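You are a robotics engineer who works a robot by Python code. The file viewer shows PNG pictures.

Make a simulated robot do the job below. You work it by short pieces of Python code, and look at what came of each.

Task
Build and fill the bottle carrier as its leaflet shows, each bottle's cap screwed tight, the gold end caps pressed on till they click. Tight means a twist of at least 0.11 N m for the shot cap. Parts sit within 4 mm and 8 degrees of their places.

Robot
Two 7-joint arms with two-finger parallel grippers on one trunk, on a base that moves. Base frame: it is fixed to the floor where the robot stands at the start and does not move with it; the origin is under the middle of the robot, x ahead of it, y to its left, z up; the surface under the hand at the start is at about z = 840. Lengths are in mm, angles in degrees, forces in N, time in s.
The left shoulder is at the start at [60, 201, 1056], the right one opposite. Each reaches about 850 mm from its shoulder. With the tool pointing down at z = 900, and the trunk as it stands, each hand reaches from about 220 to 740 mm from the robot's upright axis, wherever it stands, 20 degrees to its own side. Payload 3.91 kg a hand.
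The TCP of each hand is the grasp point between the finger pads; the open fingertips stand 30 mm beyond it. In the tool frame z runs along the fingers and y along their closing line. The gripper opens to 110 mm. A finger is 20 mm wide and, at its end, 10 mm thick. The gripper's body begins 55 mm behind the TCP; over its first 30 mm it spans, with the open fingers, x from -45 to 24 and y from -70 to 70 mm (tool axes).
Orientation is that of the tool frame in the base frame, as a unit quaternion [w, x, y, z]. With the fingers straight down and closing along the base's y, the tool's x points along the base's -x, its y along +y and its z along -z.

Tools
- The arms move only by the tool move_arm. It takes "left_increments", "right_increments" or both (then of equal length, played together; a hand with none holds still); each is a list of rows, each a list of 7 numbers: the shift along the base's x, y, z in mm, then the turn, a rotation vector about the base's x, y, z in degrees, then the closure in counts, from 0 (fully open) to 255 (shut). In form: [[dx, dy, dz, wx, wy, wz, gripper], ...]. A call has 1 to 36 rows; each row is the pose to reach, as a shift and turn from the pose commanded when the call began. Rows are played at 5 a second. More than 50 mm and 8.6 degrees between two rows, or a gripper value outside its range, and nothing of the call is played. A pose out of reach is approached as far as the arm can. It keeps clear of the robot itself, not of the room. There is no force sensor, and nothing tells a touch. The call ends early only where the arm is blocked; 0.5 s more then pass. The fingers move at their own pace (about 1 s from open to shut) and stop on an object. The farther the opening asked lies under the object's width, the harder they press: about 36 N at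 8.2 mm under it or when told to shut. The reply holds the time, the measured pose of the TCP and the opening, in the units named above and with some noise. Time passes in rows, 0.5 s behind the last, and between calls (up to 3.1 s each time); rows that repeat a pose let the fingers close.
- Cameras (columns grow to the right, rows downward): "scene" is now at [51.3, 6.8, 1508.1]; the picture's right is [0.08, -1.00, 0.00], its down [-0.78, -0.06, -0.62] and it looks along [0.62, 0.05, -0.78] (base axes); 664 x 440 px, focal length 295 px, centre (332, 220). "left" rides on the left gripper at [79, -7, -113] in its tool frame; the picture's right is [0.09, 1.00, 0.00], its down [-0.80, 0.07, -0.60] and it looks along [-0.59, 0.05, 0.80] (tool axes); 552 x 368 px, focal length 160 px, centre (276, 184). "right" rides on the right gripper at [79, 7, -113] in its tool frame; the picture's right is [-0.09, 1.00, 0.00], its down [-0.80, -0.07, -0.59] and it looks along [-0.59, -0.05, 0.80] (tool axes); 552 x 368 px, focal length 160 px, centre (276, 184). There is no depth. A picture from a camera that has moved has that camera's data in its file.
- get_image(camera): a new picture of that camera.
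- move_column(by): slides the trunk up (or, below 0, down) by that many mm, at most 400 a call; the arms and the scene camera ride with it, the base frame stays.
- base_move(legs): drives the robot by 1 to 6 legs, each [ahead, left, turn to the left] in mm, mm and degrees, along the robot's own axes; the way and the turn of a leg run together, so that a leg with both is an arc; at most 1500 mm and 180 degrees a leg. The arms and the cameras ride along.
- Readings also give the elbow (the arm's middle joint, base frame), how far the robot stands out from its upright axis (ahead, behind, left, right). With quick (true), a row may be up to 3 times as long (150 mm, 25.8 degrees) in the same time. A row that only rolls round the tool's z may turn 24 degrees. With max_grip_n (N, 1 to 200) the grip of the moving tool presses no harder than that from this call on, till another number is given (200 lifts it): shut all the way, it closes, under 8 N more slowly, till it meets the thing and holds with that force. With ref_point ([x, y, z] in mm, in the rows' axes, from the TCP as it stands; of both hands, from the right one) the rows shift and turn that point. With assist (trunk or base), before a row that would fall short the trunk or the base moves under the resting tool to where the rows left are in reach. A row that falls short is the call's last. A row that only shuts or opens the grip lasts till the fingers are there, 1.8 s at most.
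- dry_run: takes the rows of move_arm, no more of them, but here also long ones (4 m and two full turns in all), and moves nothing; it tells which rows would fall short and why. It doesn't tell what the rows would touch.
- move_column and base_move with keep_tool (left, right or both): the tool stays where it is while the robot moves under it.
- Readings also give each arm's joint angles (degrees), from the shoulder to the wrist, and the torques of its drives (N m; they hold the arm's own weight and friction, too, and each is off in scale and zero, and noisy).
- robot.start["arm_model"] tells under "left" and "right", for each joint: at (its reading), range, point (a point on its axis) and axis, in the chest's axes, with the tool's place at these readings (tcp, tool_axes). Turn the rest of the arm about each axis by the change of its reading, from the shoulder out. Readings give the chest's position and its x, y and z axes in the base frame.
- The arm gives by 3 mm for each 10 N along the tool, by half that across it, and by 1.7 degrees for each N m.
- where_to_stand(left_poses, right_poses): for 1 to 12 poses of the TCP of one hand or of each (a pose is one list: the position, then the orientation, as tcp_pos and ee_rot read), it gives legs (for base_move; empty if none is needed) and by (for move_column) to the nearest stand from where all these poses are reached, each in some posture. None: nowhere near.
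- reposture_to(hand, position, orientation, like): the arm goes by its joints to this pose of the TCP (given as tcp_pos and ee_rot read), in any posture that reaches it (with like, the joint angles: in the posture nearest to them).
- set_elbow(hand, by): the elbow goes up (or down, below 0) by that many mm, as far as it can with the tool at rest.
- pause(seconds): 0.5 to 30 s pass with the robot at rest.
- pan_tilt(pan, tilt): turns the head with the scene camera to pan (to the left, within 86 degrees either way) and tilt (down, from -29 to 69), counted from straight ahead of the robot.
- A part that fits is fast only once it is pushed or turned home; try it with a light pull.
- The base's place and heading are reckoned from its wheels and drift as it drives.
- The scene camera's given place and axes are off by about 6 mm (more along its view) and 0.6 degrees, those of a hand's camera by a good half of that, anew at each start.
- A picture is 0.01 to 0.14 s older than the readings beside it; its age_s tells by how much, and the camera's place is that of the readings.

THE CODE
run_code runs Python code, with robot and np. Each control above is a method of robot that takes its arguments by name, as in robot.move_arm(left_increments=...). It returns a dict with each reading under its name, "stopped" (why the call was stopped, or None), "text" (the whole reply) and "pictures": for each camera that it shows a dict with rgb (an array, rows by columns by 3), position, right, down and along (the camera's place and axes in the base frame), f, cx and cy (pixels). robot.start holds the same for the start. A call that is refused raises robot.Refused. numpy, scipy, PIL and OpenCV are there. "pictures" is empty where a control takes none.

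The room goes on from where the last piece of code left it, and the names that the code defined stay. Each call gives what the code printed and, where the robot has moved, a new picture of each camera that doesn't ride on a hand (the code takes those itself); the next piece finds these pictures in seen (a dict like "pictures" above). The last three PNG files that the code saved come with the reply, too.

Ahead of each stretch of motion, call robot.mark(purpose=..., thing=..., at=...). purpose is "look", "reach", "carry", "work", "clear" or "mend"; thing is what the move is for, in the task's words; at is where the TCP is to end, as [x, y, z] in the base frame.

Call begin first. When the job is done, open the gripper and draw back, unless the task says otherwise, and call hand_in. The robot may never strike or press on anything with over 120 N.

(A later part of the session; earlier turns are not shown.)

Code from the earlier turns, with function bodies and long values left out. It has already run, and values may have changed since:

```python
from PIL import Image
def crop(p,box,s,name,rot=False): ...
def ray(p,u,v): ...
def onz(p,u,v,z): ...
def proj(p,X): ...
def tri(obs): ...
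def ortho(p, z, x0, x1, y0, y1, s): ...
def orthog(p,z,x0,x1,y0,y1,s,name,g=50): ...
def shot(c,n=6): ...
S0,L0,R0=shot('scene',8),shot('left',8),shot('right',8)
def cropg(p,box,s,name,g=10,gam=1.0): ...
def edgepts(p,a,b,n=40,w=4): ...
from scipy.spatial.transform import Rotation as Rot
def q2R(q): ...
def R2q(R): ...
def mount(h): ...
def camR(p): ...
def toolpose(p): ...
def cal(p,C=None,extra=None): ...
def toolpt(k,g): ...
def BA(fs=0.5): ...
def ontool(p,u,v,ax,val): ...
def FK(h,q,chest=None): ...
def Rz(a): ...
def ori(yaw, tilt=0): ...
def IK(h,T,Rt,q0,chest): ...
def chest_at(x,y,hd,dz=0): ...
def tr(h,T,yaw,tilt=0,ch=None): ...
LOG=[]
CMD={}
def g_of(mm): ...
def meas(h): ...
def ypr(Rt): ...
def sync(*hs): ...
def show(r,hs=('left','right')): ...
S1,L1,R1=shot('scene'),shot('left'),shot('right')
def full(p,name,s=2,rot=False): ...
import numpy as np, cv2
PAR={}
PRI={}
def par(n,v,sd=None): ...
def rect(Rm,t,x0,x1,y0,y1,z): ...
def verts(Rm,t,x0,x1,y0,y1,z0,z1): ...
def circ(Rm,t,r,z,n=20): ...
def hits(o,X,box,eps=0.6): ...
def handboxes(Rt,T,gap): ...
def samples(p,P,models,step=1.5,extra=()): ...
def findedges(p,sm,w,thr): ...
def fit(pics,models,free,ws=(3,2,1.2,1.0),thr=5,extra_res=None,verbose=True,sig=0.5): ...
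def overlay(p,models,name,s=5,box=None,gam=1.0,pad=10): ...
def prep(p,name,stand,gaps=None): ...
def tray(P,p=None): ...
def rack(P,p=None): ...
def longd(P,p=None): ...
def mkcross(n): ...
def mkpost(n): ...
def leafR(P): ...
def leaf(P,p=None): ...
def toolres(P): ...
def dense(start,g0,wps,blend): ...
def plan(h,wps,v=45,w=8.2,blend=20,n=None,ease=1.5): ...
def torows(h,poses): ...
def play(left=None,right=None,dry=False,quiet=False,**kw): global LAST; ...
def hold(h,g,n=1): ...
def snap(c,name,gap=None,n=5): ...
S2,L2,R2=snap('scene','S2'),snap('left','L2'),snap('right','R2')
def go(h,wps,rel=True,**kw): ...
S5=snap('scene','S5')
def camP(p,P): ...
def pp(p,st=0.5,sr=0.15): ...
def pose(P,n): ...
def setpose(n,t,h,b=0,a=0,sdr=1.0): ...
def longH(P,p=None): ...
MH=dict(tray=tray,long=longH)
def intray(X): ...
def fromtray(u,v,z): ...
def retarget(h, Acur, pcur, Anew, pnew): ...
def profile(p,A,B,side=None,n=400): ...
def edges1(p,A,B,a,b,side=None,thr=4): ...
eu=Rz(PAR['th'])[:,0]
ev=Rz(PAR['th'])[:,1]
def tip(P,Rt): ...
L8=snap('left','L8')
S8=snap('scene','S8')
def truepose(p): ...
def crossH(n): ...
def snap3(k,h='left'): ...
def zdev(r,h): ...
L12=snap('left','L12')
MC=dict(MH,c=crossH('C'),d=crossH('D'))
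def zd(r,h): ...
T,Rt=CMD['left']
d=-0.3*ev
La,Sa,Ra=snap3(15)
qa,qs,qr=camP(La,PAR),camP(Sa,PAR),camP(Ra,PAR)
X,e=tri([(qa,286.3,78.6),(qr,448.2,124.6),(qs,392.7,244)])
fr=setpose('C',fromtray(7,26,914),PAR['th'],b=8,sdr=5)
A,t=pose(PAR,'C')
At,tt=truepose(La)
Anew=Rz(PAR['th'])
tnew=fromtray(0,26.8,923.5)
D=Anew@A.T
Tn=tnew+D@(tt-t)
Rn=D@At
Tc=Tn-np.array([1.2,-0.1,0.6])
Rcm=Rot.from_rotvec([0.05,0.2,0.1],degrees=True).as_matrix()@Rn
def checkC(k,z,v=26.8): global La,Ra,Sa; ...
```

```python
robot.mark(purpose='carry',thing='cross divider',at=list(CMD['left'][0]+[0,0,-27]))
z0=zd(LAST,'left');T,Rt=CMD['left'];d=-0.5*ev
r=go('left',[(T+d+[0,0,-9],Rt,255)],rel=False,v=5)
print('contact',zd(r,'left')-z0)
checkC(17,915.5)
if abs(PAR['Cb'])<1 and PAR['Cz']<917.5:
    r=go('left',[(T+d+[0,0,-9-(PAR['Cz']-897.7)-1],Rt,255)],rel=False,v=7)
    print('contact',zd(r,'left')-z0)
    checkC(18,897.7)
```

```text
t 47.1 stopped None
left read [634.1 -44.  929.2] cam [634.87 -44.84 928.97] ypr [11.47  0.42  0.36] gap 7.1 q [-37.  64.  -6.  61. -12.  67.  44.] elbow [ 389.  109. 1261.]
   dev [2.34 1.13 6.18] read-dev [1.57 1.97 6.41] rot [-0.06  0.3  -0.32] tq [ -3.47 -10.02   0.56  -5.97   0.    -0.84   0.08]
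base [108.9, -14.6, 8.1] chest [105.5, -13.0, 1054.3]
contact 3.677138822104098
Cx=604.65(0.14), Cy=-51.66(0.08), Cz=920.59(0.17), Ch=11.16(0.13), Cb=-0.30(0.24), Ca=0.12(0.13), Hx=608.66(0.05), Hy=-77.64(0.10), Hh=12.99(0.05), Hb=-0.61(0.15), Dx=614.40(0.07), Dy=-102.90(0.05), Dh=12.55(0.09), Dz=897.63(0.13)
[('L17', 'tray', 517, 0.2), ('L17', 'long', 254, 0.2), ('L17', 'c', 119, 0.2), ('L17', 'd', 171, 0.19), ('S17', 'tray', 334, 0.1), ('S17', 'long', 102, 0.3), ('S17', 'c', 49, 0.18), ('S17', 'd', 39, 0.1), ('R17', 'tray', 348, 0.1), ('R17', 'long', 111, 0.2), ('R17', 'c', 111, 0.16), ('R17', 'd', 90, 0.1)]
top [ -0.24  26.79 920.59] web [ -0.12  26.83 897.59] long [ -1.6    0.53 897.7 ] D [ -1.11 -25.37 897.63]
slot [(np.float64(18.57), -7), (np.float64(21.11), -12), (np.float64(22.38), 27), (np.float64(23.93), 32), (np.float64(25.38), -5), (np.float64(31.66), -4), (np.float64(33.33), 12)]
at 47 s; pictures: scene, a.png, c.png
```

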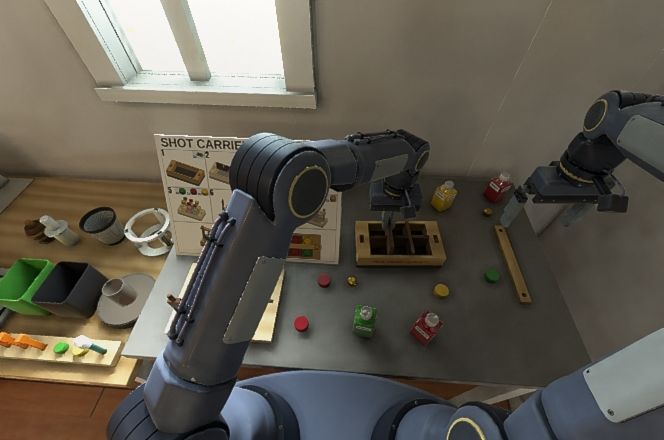

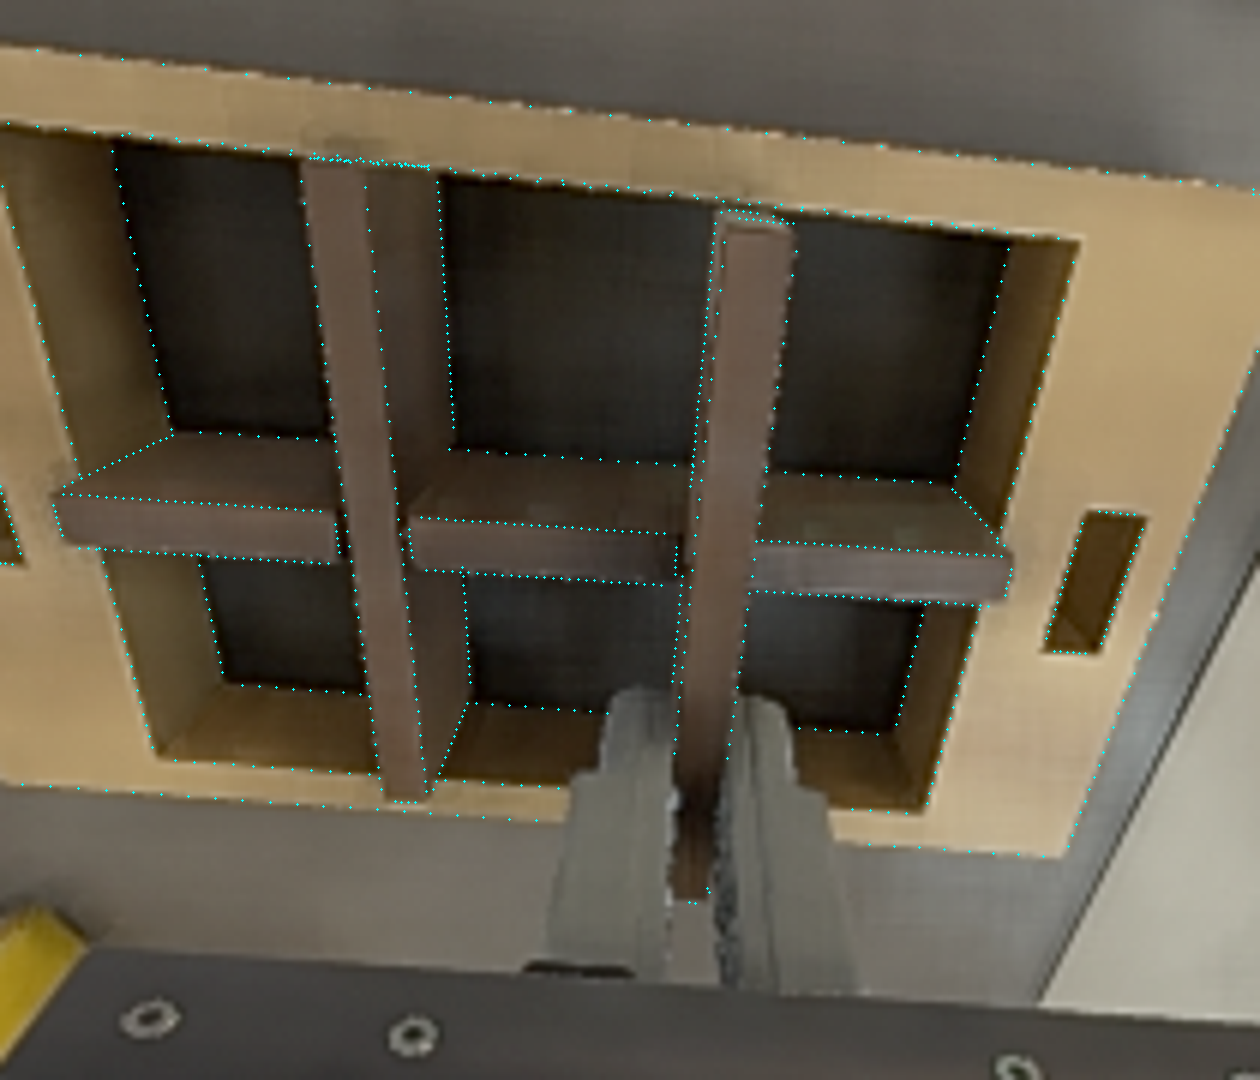

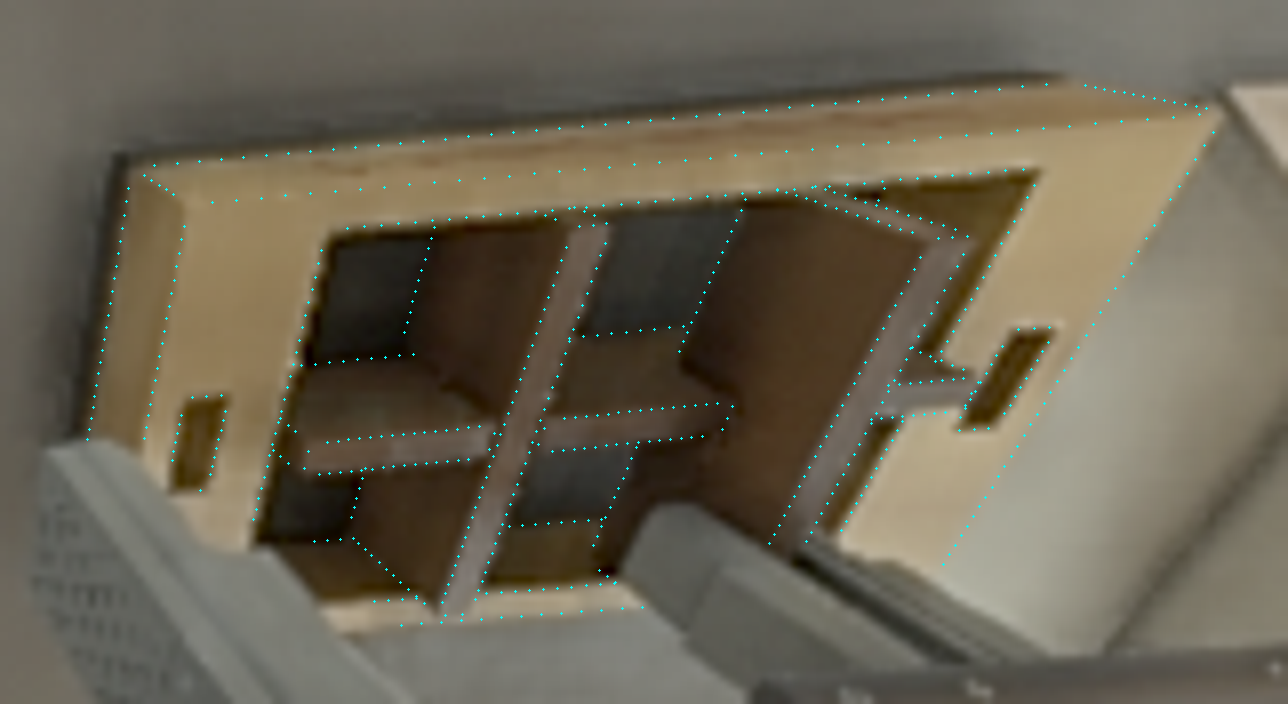

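```python
robot.mark(purpose='mend',thing='cross divider',at=list(CMD['left'][0]+[-1.5,0,-1]))
T,Rt=CMD['left'];d=-1.9*eu
r=play(left=[(T+[0,0,5.5],Rt,255),(T+0.6*d+[0,0,6.5],Rt,255),(T+d+[0,0,6],Rt,255),(T+d+[0,0,3],Rt,255),(T+d+[0,0,0],Rt,255)])
print('contact',zd(r,'left')-z0)
checkC(18,917)
```

```text
t 48.5 stopped None
left read [632.  -46.7 925.2] cam [634.56 -45.06 925.87] ypr [11.56 -0.24  0.26] gap 7.1 q [-38.  64.  -6.  63. -13.  66.  44.] elbow [ 390.  107. 1259.]
   dev [3.88 1.3  3.08] read-dev [ 1.33 -0.34  2.41] rot [-0.03 -0.37 -0.23] tq [ -4.39 -12.25   1.51  -5.92   0.36   0.27   0.03]
base [108.9, -14.7, 8.1] chest [106.4, -13.2, 1054.2]
contact 0.12947291106240755
Cx=603.94(0.10), Cy=-52.79(0.07), Cz=916.54(0.17), Ch=11.03(0.12), Cb=-0.95(0.22), Ca=0.15(0.13), Hx=610.80(0.05), Hy=-77.68(0.09), Hh=12.83(0.05), Hb=1.23(0.16), Dx=615.36(0.08), Dy=-103.35(0.05), Dh=12.53(0.10), Dz=897.51(0.13)
[('L18', 'tray', 484, 0.2), ('L18', 'long', 261, 0.29), ('L18', 'c', 135, 0.17), ('L18', 'd', 166, 0.3), ('S18', 'tray', 322, 0.1), ('S18', 'long', 98, 0.3), ('S18', 'c', 43, 0.12), ('S18', 'd', 35, 0.1), ('R18', 'tray', 347, 0.1), ('R18', 'long', 113, 0.3), ('R18', 'c', 105, 0.17), ('R18', 'd', 95, 0.1)]
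top [ -1.17  25.82 916.54] web [ -0.79  25.88 893.54] long [  0.49   0.06 897.7 ] D [ -0.26 -26.   897.51]
slot [(np.float64(17.94), -7), (np.float64(20.53), -9), (np.float64(22.38), 46), (np.float64(29.93), 4), (np.float64(31.6), -37), (np.float64(32.93), 7), (np.float64(34.66), 15), (np.float64(36.85), 10)]
at 49 s; pictures: scene, a.png, c.png
```

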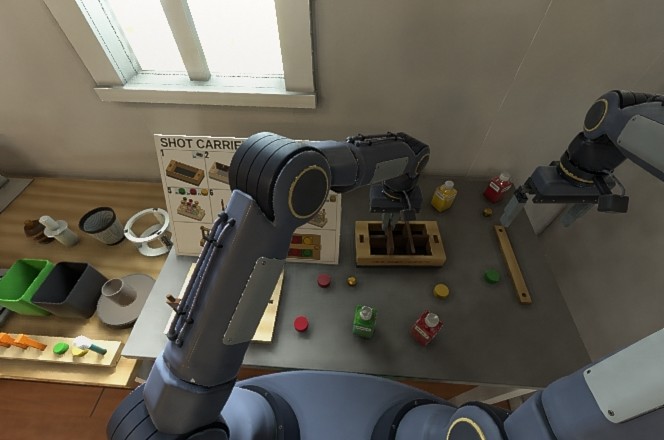

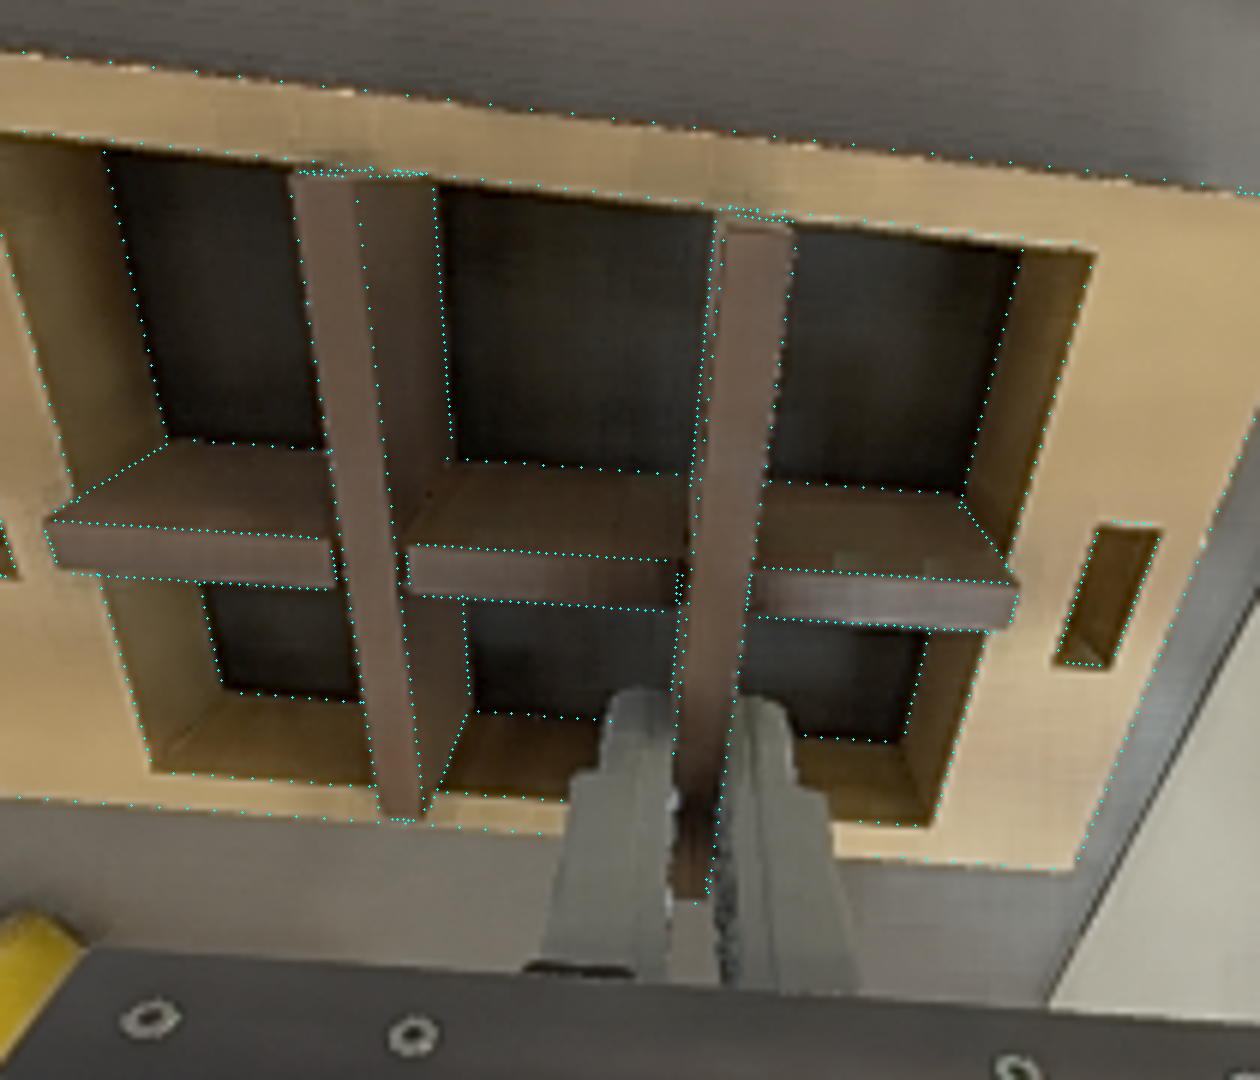

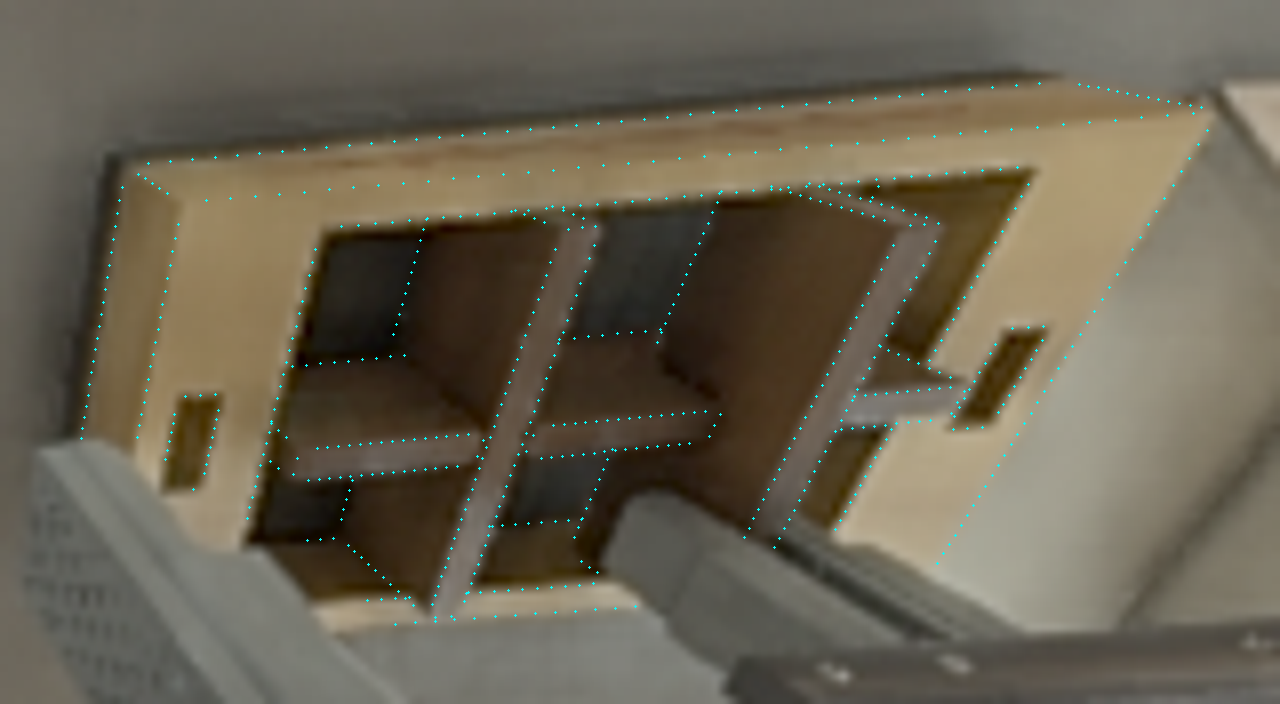

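```python
T,Rt=CMD['left'];robot.mark(purpose='carry',thing='cross divider',at=list(T+[1.5,0,-19.5]))
d=1.9*eu+0.2*ev
r=go('left',[(T+d+[0,0,-4],Rt,255),(T+d+[0,0,-19.5],Rt,255)],rel=False,v=5,blend=1)
print('contact',zd(r,'left')-z0)
checkC(19,897.7,26)
```

```text
t 49.9 stopped None
left read [633.6 -44.4 908.7] cam [634.18 -45.5  905.77] ypr [11.52 -0.18  0.17] gap 7.1 q [-37.  65.  -6.  63. -13.  63.  44.] elbow [ 395.  106. 1251.]
   dev [1.69 0.28 2.48] read-dev [1.11 1.38 5.41] rot [-0.13 -0.33 -0.27] tq [ -3.48 -10.99   0.81  -6.5    0.1   -0.39   0.03]
base [108.8, -14.7, 8.1] chest [105.7, -13.2, 1054.3]
contact 1.3286611315202208
Cx=604.71(0.10), Cy=-52.43(0.08), Cz=897.89(0.20), Ch=11.04(0.12), Cb=-0.74(0.28), Ca=-0.17(0.13), Hx=610.52(0.04), Hy=-77.67(0.08), Hh=12.13(0.05), Hb=-0.16(0.15), Dx=615.29(0.06), Dy=-103.13(0.05), Dh=12.58(0.09), Dz=897.57(0.12)
[('L19', 'tray', 532, 0.2), ('L19', 'long', 289, 0.3), ('L19', 'c', 130, 0.19), ('L19', 'd', 182, 0.24), ('S19', 'tray', 320, 0.1), ('S19', 'long', 79, 0.2), ('S19', 'c', 22, 0.17), ('S19', 'd', 28, 0.1), ('R19', 'tray', 356, 0.1), ('R19', 'long', 136, 0.11), ('R19', 'c', 76, 0.2), ('R19', 'd', 96, 0.1)]
top [ -0.34  26.02 897.89] web [ -0.04  25.95 874.89] long [  0.22   0.13 897.7 ] D [ -0.28 -25.78 897.57]
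slot [(np.float64(20.48), -31), (np.float64(22.38), 40), (np.float64(23.76), -7), (np.float64(30.22), -60), (np.float64(31.95), 67), (np.float64(33.22), -7)]
at 50 s; pictures: scene, a.png, c.png
```

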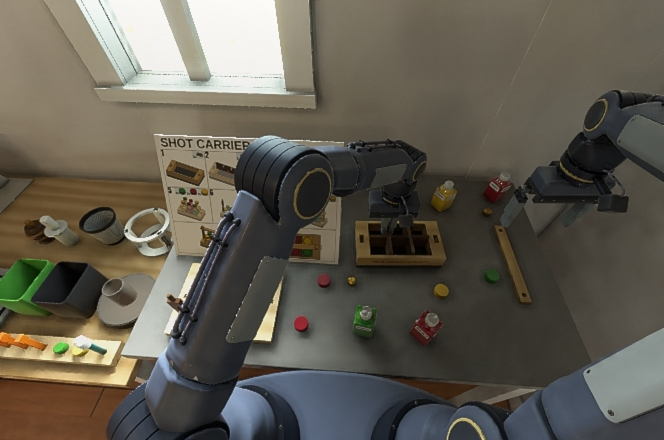

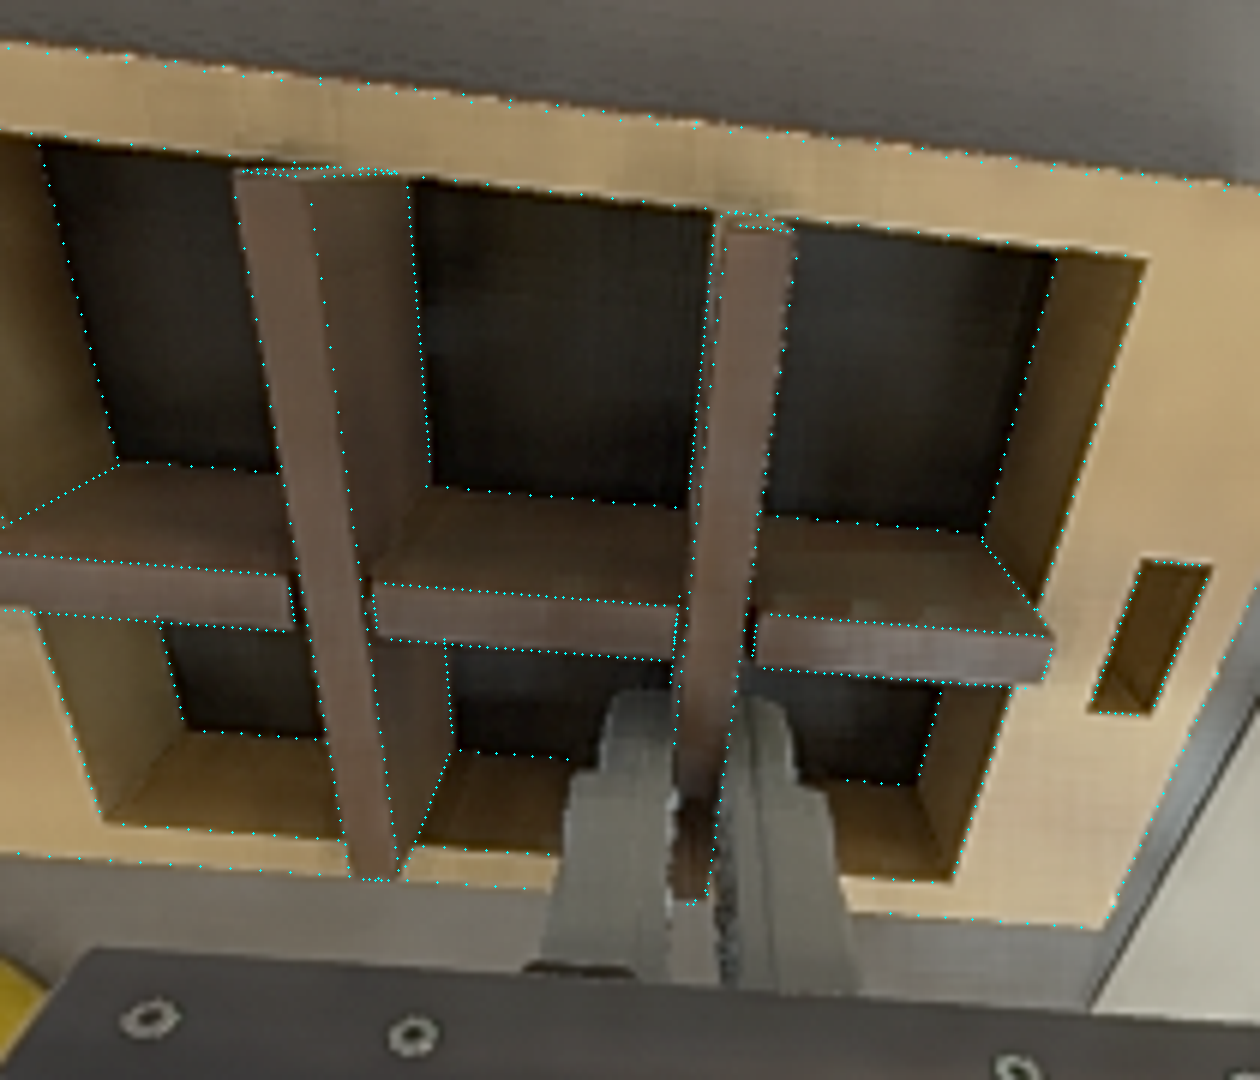

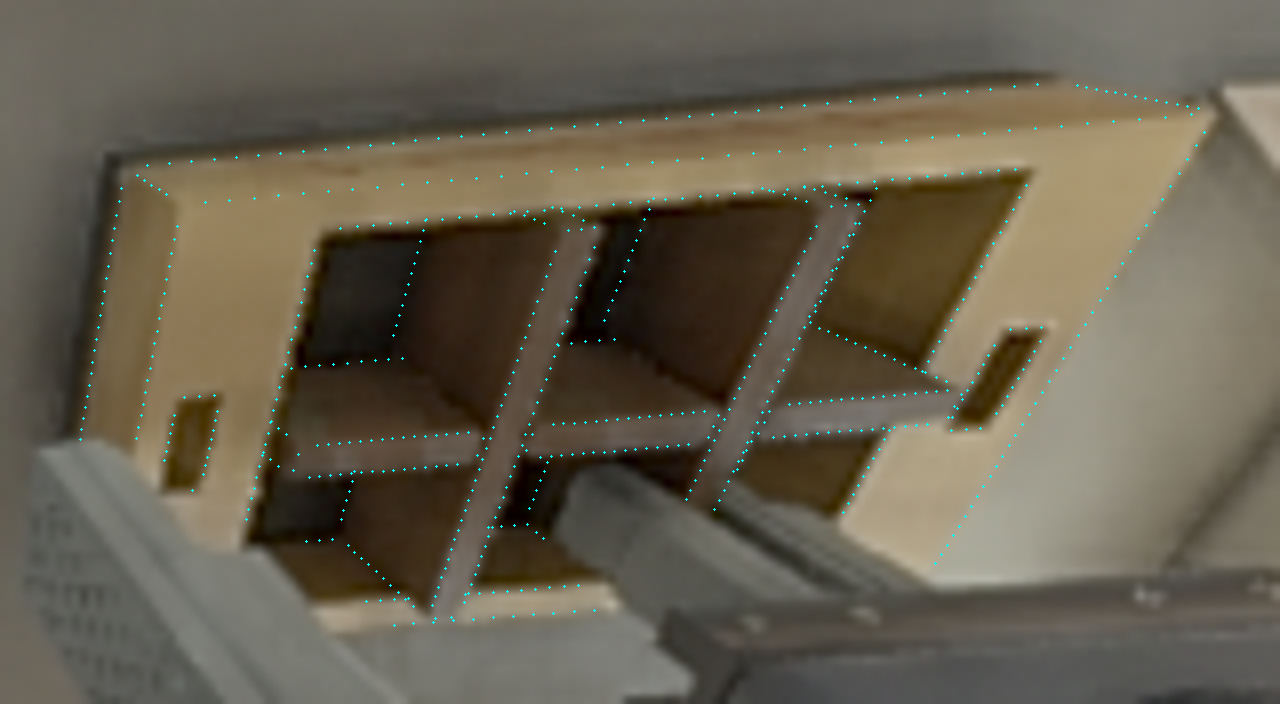

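```python
def tile(items,name,cols=3,size=460):
    im=Image.new('RGB',(cols*size,((len(items)+cols-1)//cols)*size))
    for i,a in enumerate(items):
        a=Image.fromarray(a) if isinstance(a,np.ndarray) else a
        a.thumbnail((size,size));im.paste(a,((i%cols)*size,(i//cols)*size))
    im.save(name)
def patch(p,X,half,size=460,models=None,gam=.75):
    u,v=proj(camP(p,PAR),np.array(X,float));u,v=int(u),int(v);box=(u-half,v-half,u+half,v+half);s=size//(2*half)
    if models: return overlay(p,models,None,s=s,box=box,gam=gam)
    a=(255*(p['rgb']/255.)**gam).astype(np.uint8);return np.array(Image.fromarray(a).crop(box).resize((2*half*s,2*half*s),Image.BICUBIC))
for k,v in dict(bw=41,bsh=914,bnr=13.5,bnz=930,bn0=919,z0=841).items(): par(k,v)
def mkbottle(n):
    def f(P,p=None):
        A=Rz(P[n+'h']);t=np.array([P[n+'x'],P[n+'y'],P.get(n+'dz',0)]);a=P['bw']/2;r=P['bnr'];c=a-2.5
        s=[]
        for z in (P['z0'],P['bsh']):
            for k in range(4):
                B=A@Rz(90*k);s.append((B@[a,-c,z]+t,B@[a,c,z]+t))
        e=a-P.get('bch',0.6)
        s+=verts(A,t,-e,e,-e,e,P['z0']+2,P['bsh']-2)+circ(A,t,r,P['bnz'],20)
        bx=[(A,t,(-a,-a,P['z0']-3),(a,a,P['bsh']))]+[(A@Rz(k),t,(-r*.92,-r*.38,P['bsh']-1),(r*.92,r*.38,P['bnz'])) for k in (0,45,90,135)]
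        return s,bx
    return f
BOT=dict(g1=(390,-21,1),r1=(402,-146,-27),y1=(786,-189,40),r2=(850,-343,41),y2=(812,95,-20),g2=(755,248,8))
MBo={}
for n,(x,y,h) in BOT.items():
    n='b'+n;par(n+'x',x);par(n+'y',y);par(n+'h',h);MBo[n]=mkbottle(n)
S2['occ']=[];S8['occ']=[]
for nm,n in (('a.png','bg1'),('b.png','br1')):
    X=[PAR[n+'x'],PAR[n+'y'],890];tile([patch(p,X,h,models={n:MBo[n]}) for p,h in ((S0,25),(S2,25),(L0,38),(R0,25),(R1,28))],nm)
tile([patch(p,[PAR[n+'x'],PAR[n+'y'],890],h,models={n:MBo[n]}) for p,n,h in ((S2,'by1',20),(L0,'by1',22),(L1,'by1',28),(S2,'br2',20),(L0,'br2',22),(L1,'br2',28),(S2,'by2',20),(R2,'by2',25),(R2,'bg2',32))],'c.png')
```

```text
at 50 s; pictures: a.png, b.png, c.png
```

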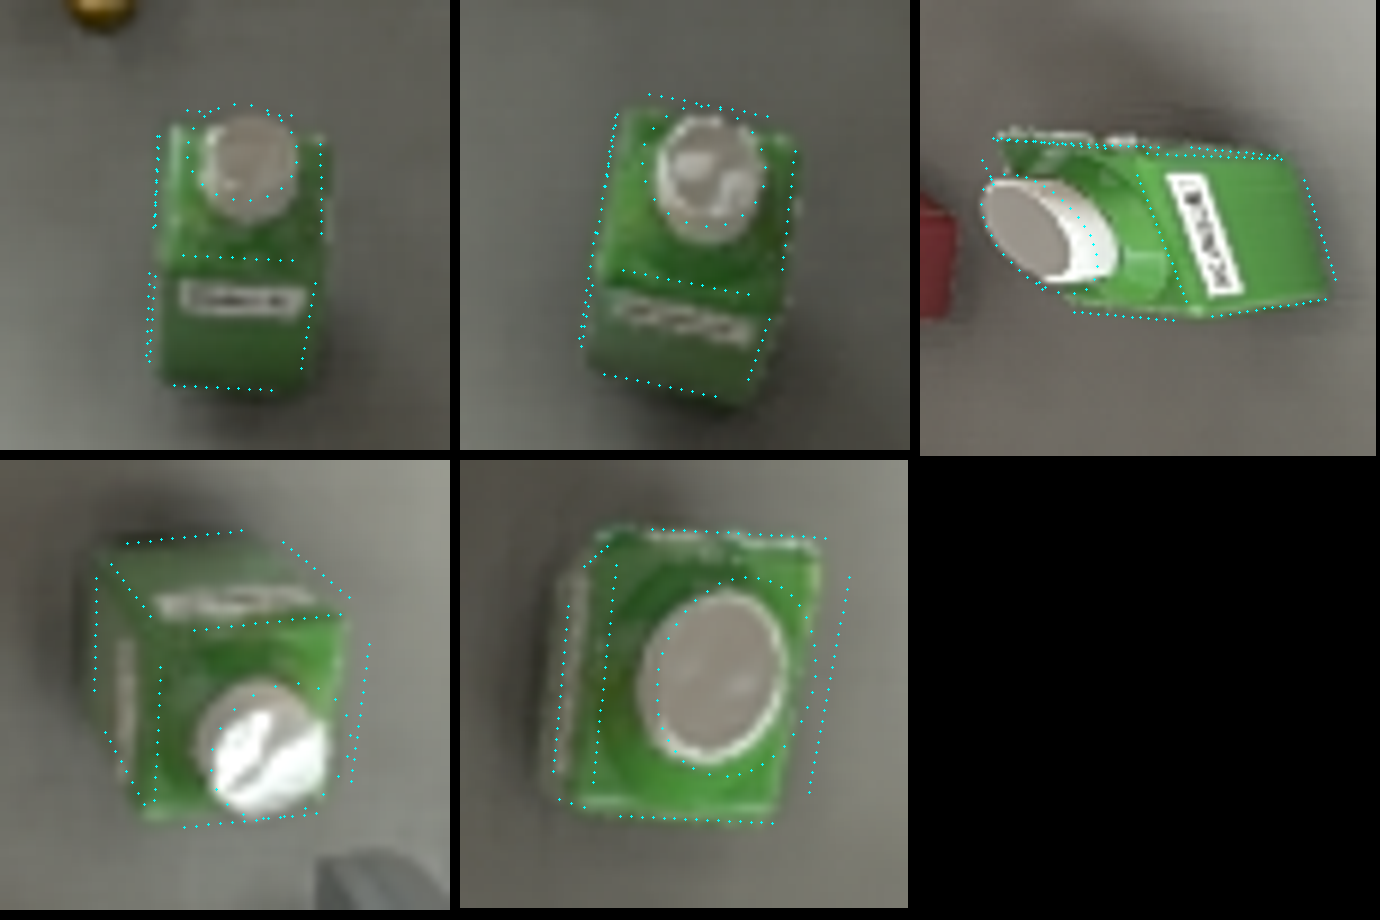

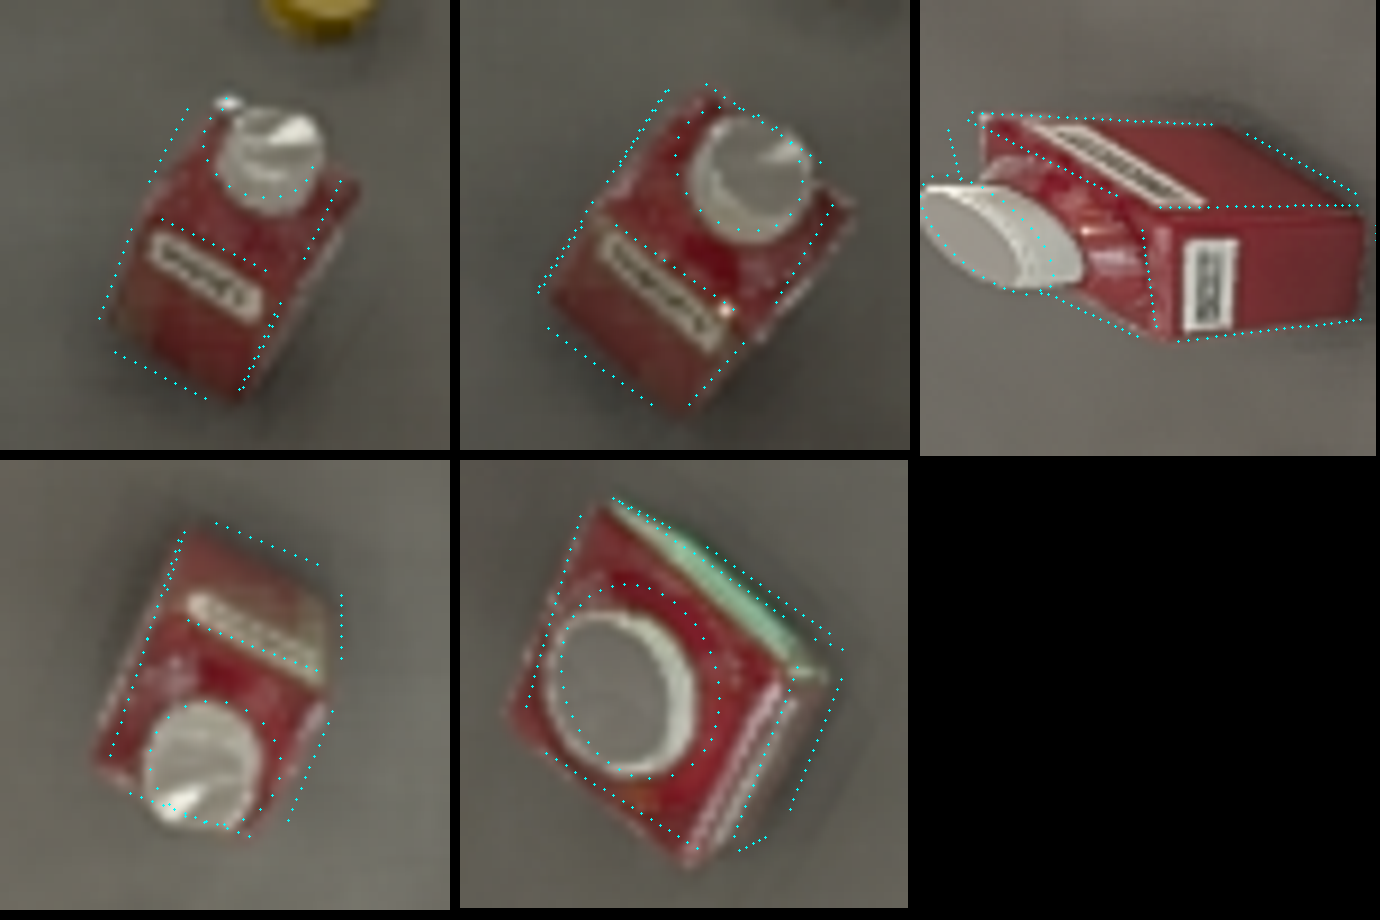

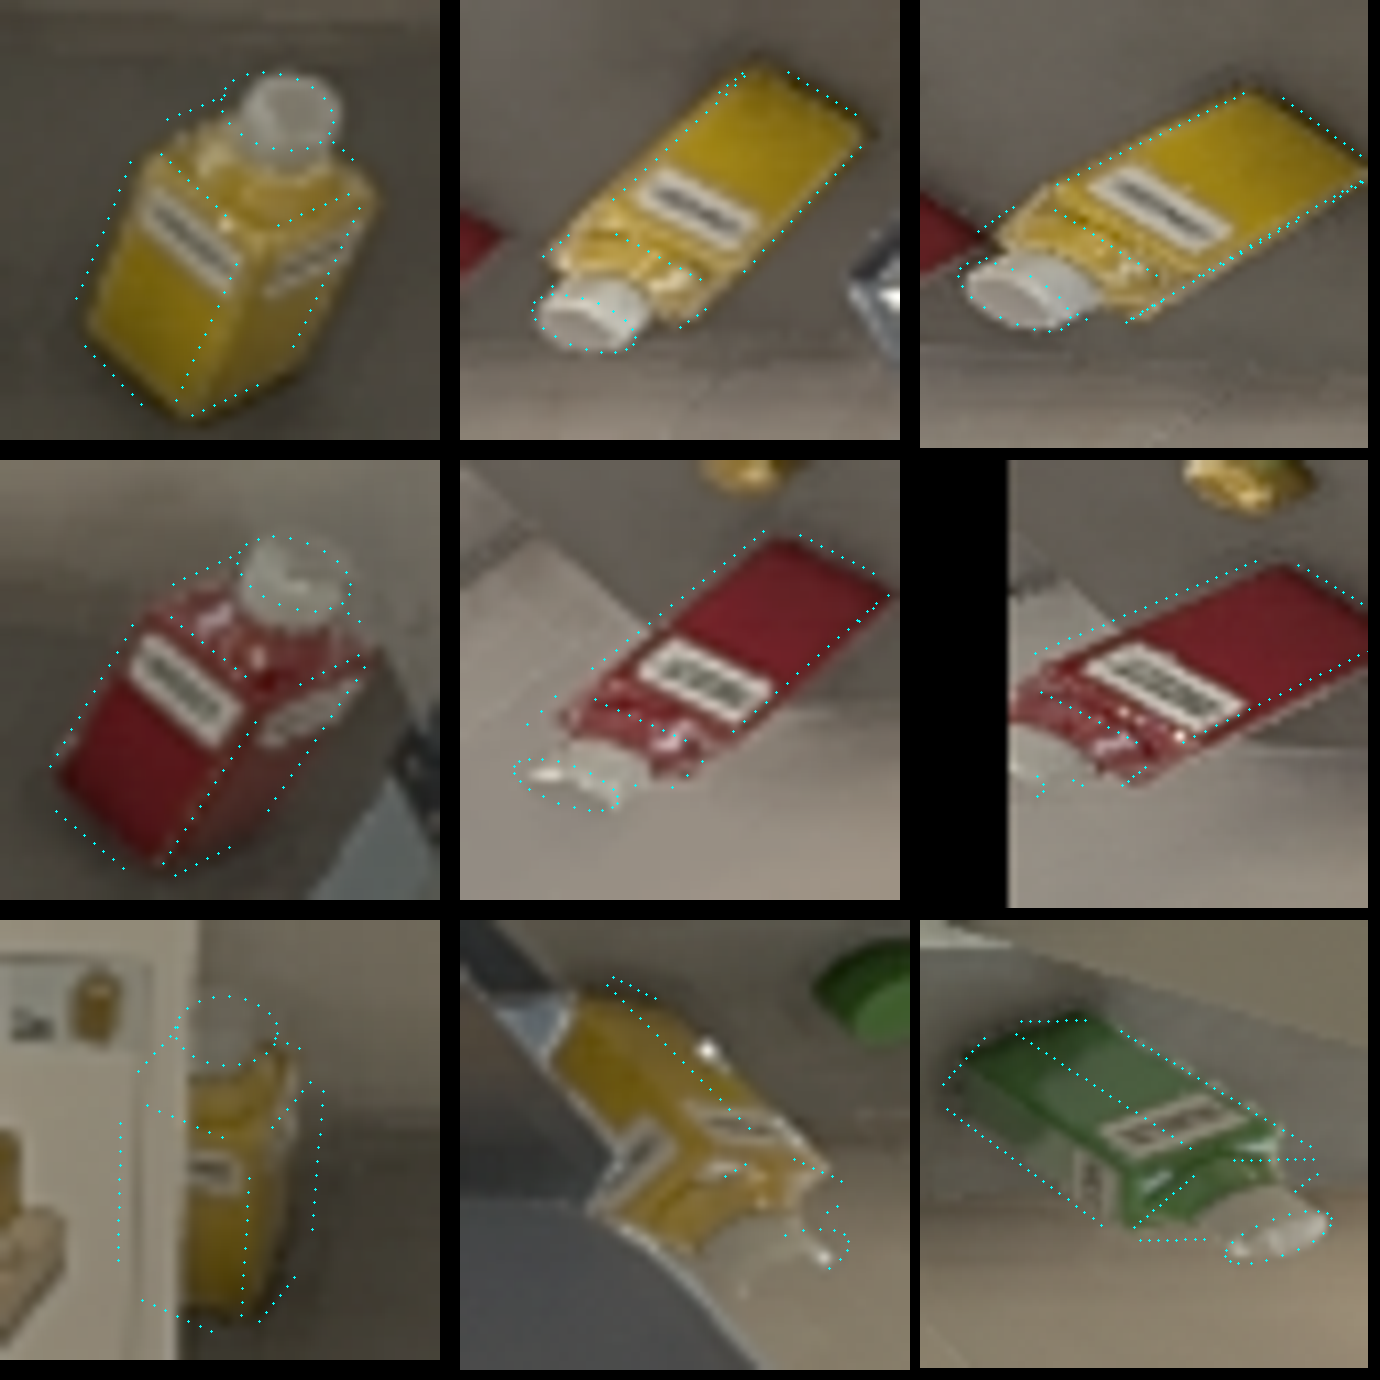

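```python
for k,v in dict(bw=40,bsh=909,bnr=12,bnz=930,bn0=917,z0=840.5,bch=0.6,bg1y=-23,br1y=-149,by1y=-192,by2h=0,by2y=99,by2x=808,bg2h=-20,bg2x=753,bg2y=247).items(): par(k,v)
def mkbottle(n):
    def f(P,p=None):
        A=Rot.from_euler('ZYX',[P[n+'h'],P.get(n+'b',0),P.get(n+'a',0)],degrees=True).as_matrix()
        t=np.array([P[n+'x'],P[n+'y'],P.get(n+'z',P['bnz'])]);a=P['bw']/2;r=P['bnr'];c=a-2.5
        zb,zs,zn=P['z0']-P['bnz'],P['bsh']-P['bnz'],P['bn0']-P['bnz']
        s=[]
        for z in (zb,zs):
            for k in range(4):
                B=A@RZ4[k];s.append((B@[a,-c,z]+t,B@[a,c,z]+t))
        e=a-P['bch']
        s+=verts(A,t,-e,e,-e,e,zb+2,zs-2)+circ(A,t,r,0,20)+circ(A,t,r,zn,20)
        bx=[(A,t,(-a,-a,zb-3),(a,a,zs))]+[(A@B,t,(-r*.97,-r*.27,zs-1),(r*.97,r*.27,0)) for B in RZ6]
        return s,bx
    return f
RZ4=[Rz(90*k) for k in range(4)];RZ6=[Rz(30*k) for k in range(6)]
MBo={'b'+n:mkbottle('b'+n) for n in BOT}
S8['skip']=();S2['skip']=()
for p in (S0,S1): p['skip']=('by1','br2','by2','bg2')
for p in (S2,): p['skip']=('bg2',)
ms={k:MBo[k] for k in ('bg1','br1','by1','br2')}
R2['skip']=('leaf','by1','br2')
fit([S0,S2,L0,L1,R0,R1],ms,[n+k for n in ms for k in 'xyh']+'bw bsh bnr bnz bn0 z0'.split(),ws=(2.5,1.5,1),thr=4)
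ms={'by2':MBo['by2'],'bg2':MBo['bg2'],'leaf':leaf};S2['skip']=('bg2','leaf')
fit([S2,R2],ms,[n+k for n in ('by2','bg2') for k in 'xyh'],ws=(3,2,1.5,1),thr=3)
tile([patch(p,[PAR[n+'x'],PAR[n+'y'],890],h,models={n:MBo[n]}) for p,n,h in ((S2,'bg1',25),(L0,'bg1',38),(R1,'bg1',28),(S2,'br1',25),(L0,'br1',38),(R1,'br1',28))],'a.png')
tile([patch(p,[PAR[n+'x'],PAR[n+'y'],890],h,models={n:MBo[n]}) for p,n,h in ((S2,'by1',20),(L0,'by1',22),(L1,'by1',28),(S2,'br2',20),(L0,'br2',22),(L1,'br2',28),(S2,'by2',20),(R2,'by2',25),(R2,'bg2',32))],'c.png')
```

```text
bg1x=389.80(0.07), bg1y=-23.82(0.07), bg1h=-0.26(0.29), br1x=403.29(0.07), br1y=-151.02(0.08), br1h=-30.73(0.32), by1x=790.01(0.22), by1y=-194.08(0.21), by1h=43.34(0.56), br2x=855.45(0.29), br2y=-346.37(0.30), br2h=38.55(0.64), bw=41.23(0.08), bsh=903.94(0.14), bnr=11.74(0.06), bnz=929.05(0.16), bn0=916.96(0.20), z0=840.50(0.24)
[('S0', 'bg1', 94, 0.27), ('S0', 'br1', 86, 0.38), ('S2', 'bg1', 114, 0.46), ('S2', 'br1', 102, 0.3), ('S2', 'by1', 97, 0.16), ('S2', 'br2', 87, 0.41), ('L0', 'bg1', 141, 0.19), ('L0', 'br1', 171, 0.29), ('L0', 'by1', 99, 0.33), ('L0', 'br2', 87, 0.16), ('L1', 'bg1', 34, 0.36), ('L1', 'by1', 113, 0.26), ('L1', 'br2', 65, 0.15), ('R0', 'bg1', 107, 0.46), ('R0', 'br1', 91, 0.41), ('R1', 'bg1', 136, 0.29), ('R1', 'br1', 146, 0.24)]
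by2x=809.87(0.49), by2y=96.28(0.37), by2h=5.09(1.20), bg2x=755.69(0.30), bg2y=251.58(0.48), bg2h=-38.05(1.11)
[('S2', 'by2', 55, 0.4), ('R2', 'by2', 40, 0.5), ('R2', 'bg2', 103, 0.32)]
at 50 s; pictures: a.png, c.png
```

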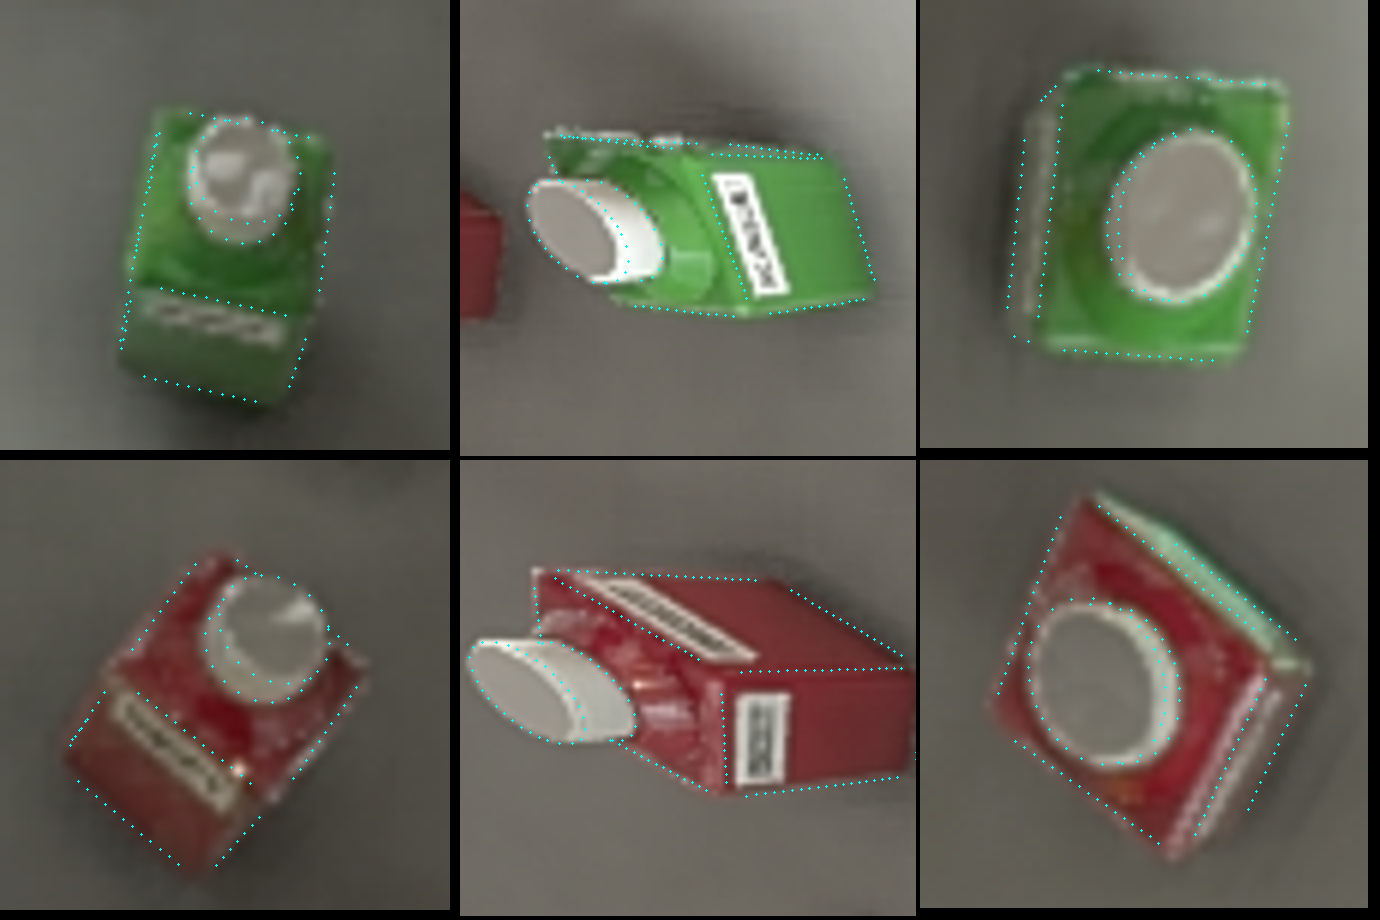

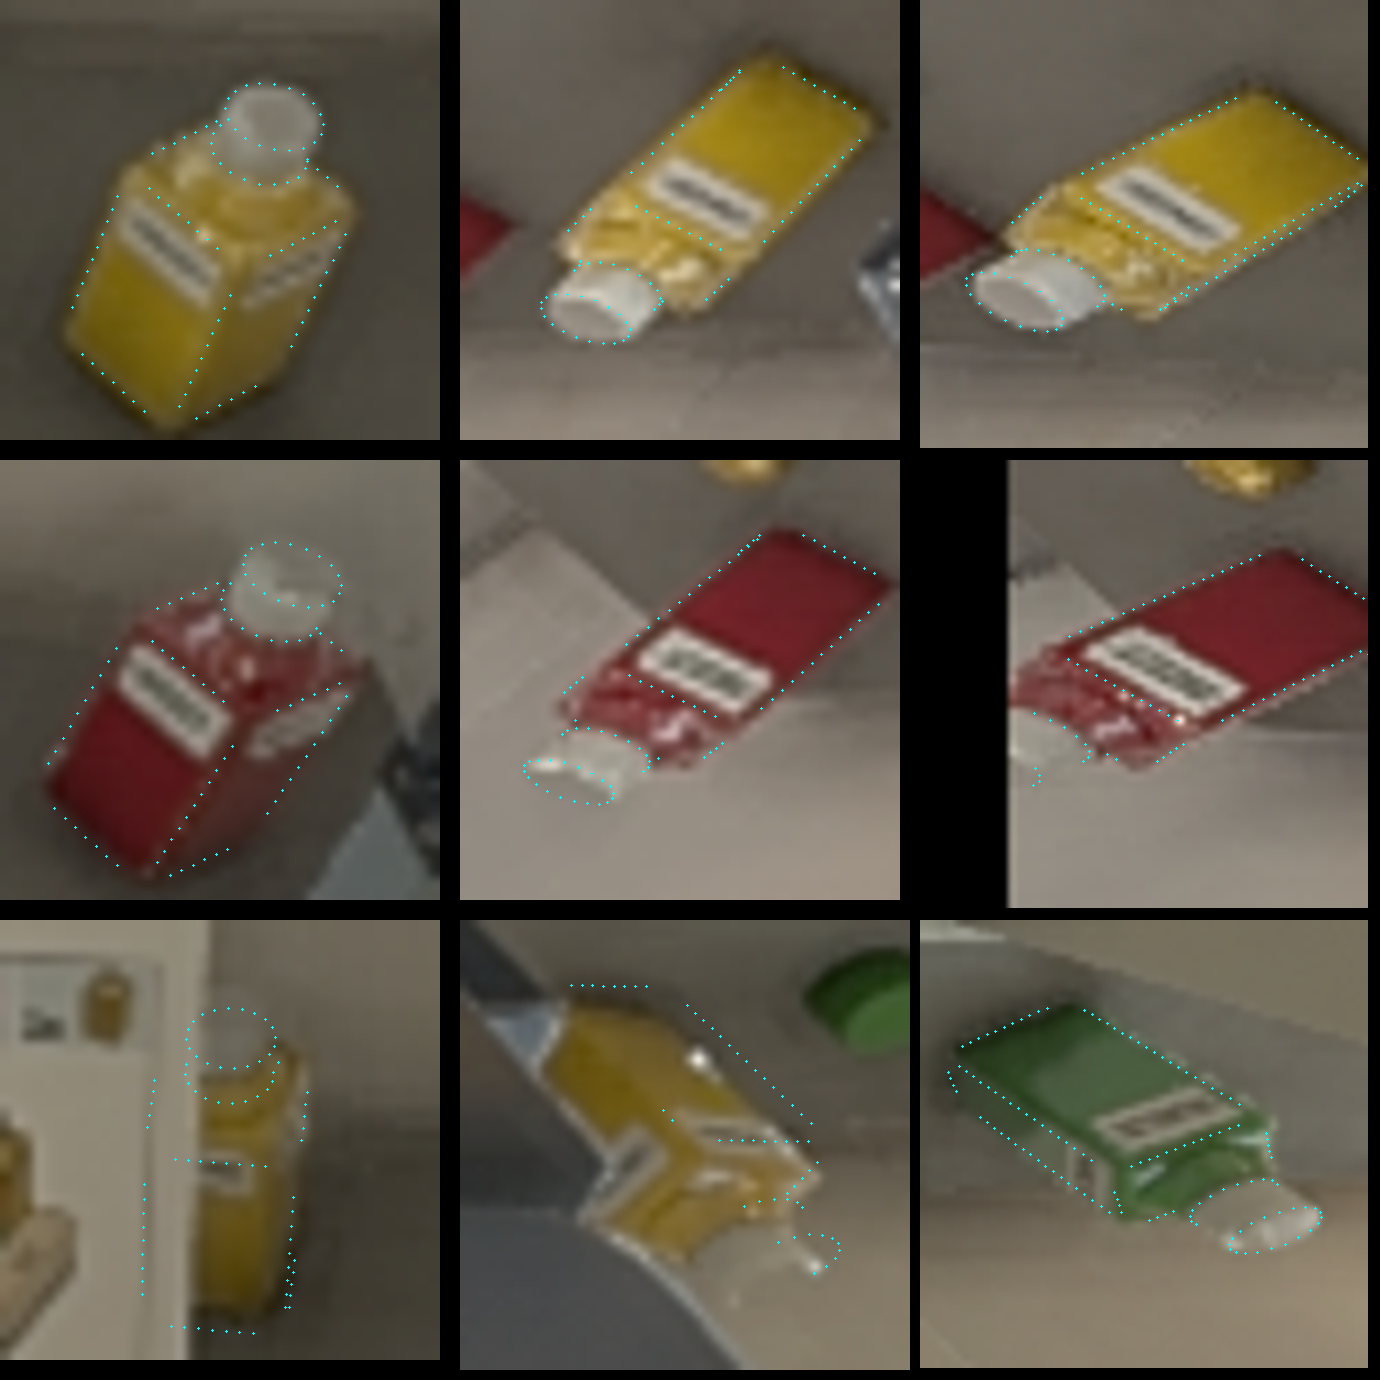

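```python
PAR['bsh']=908.5;PAR['by2h']=-10;PAR['bg2h']=-30
full(L8,'a.png');full(L12,'b.png')
# arm outline check on the scene picture taken with the left arm over the tray
rd=[l for l in LOG if abs(l['time_s']-11.8)<.06][0]
def chest_of(r): return np.array(r['chest position']),np.array(r['chest axes']).T
q=camP(S5,PAR);im=np.array(Image.fromarray(S5['rgb']).resize((1328,880),Image.BICUBIC))
for h in ('left','right'):
    T,Rt,pts=FK(h,rd[h+'_joint angles'],chest_of(rd));print(h,T,pts[[1,3,5]])
    for X in [pts[3],pts[5],pts[3]*.33+pts[5]*.67,pts[3]*.67+pts[5]*.33,pts[1]*.5+pts[3]*.5,pts[6]]:
        d=(X-q['position'])@q['along'];u,v=proj(q,X)*2
        cv2.circle(im,(int(u),int(v)),int(2*q['f']*45/d),(0,255,255),1)
Image.fromarray(im).save('c.png')
```

```text
left [609.44 -75.99 958.3 ] [[ 136.03  194.84 1056.82]
 [ 399.78  134.11 1259.16]
 [ 610.39  -75.22 1163.29]]
right [ 597.41 -320.02 1061.4 ] [[ 193.07 -203.89 1056.23]
 [ 298.71 -310.71 1358.98]
 [ 596.53 -319.89 1266.39]]
at 50 s; pictures: a.png, b.png, c.png
```

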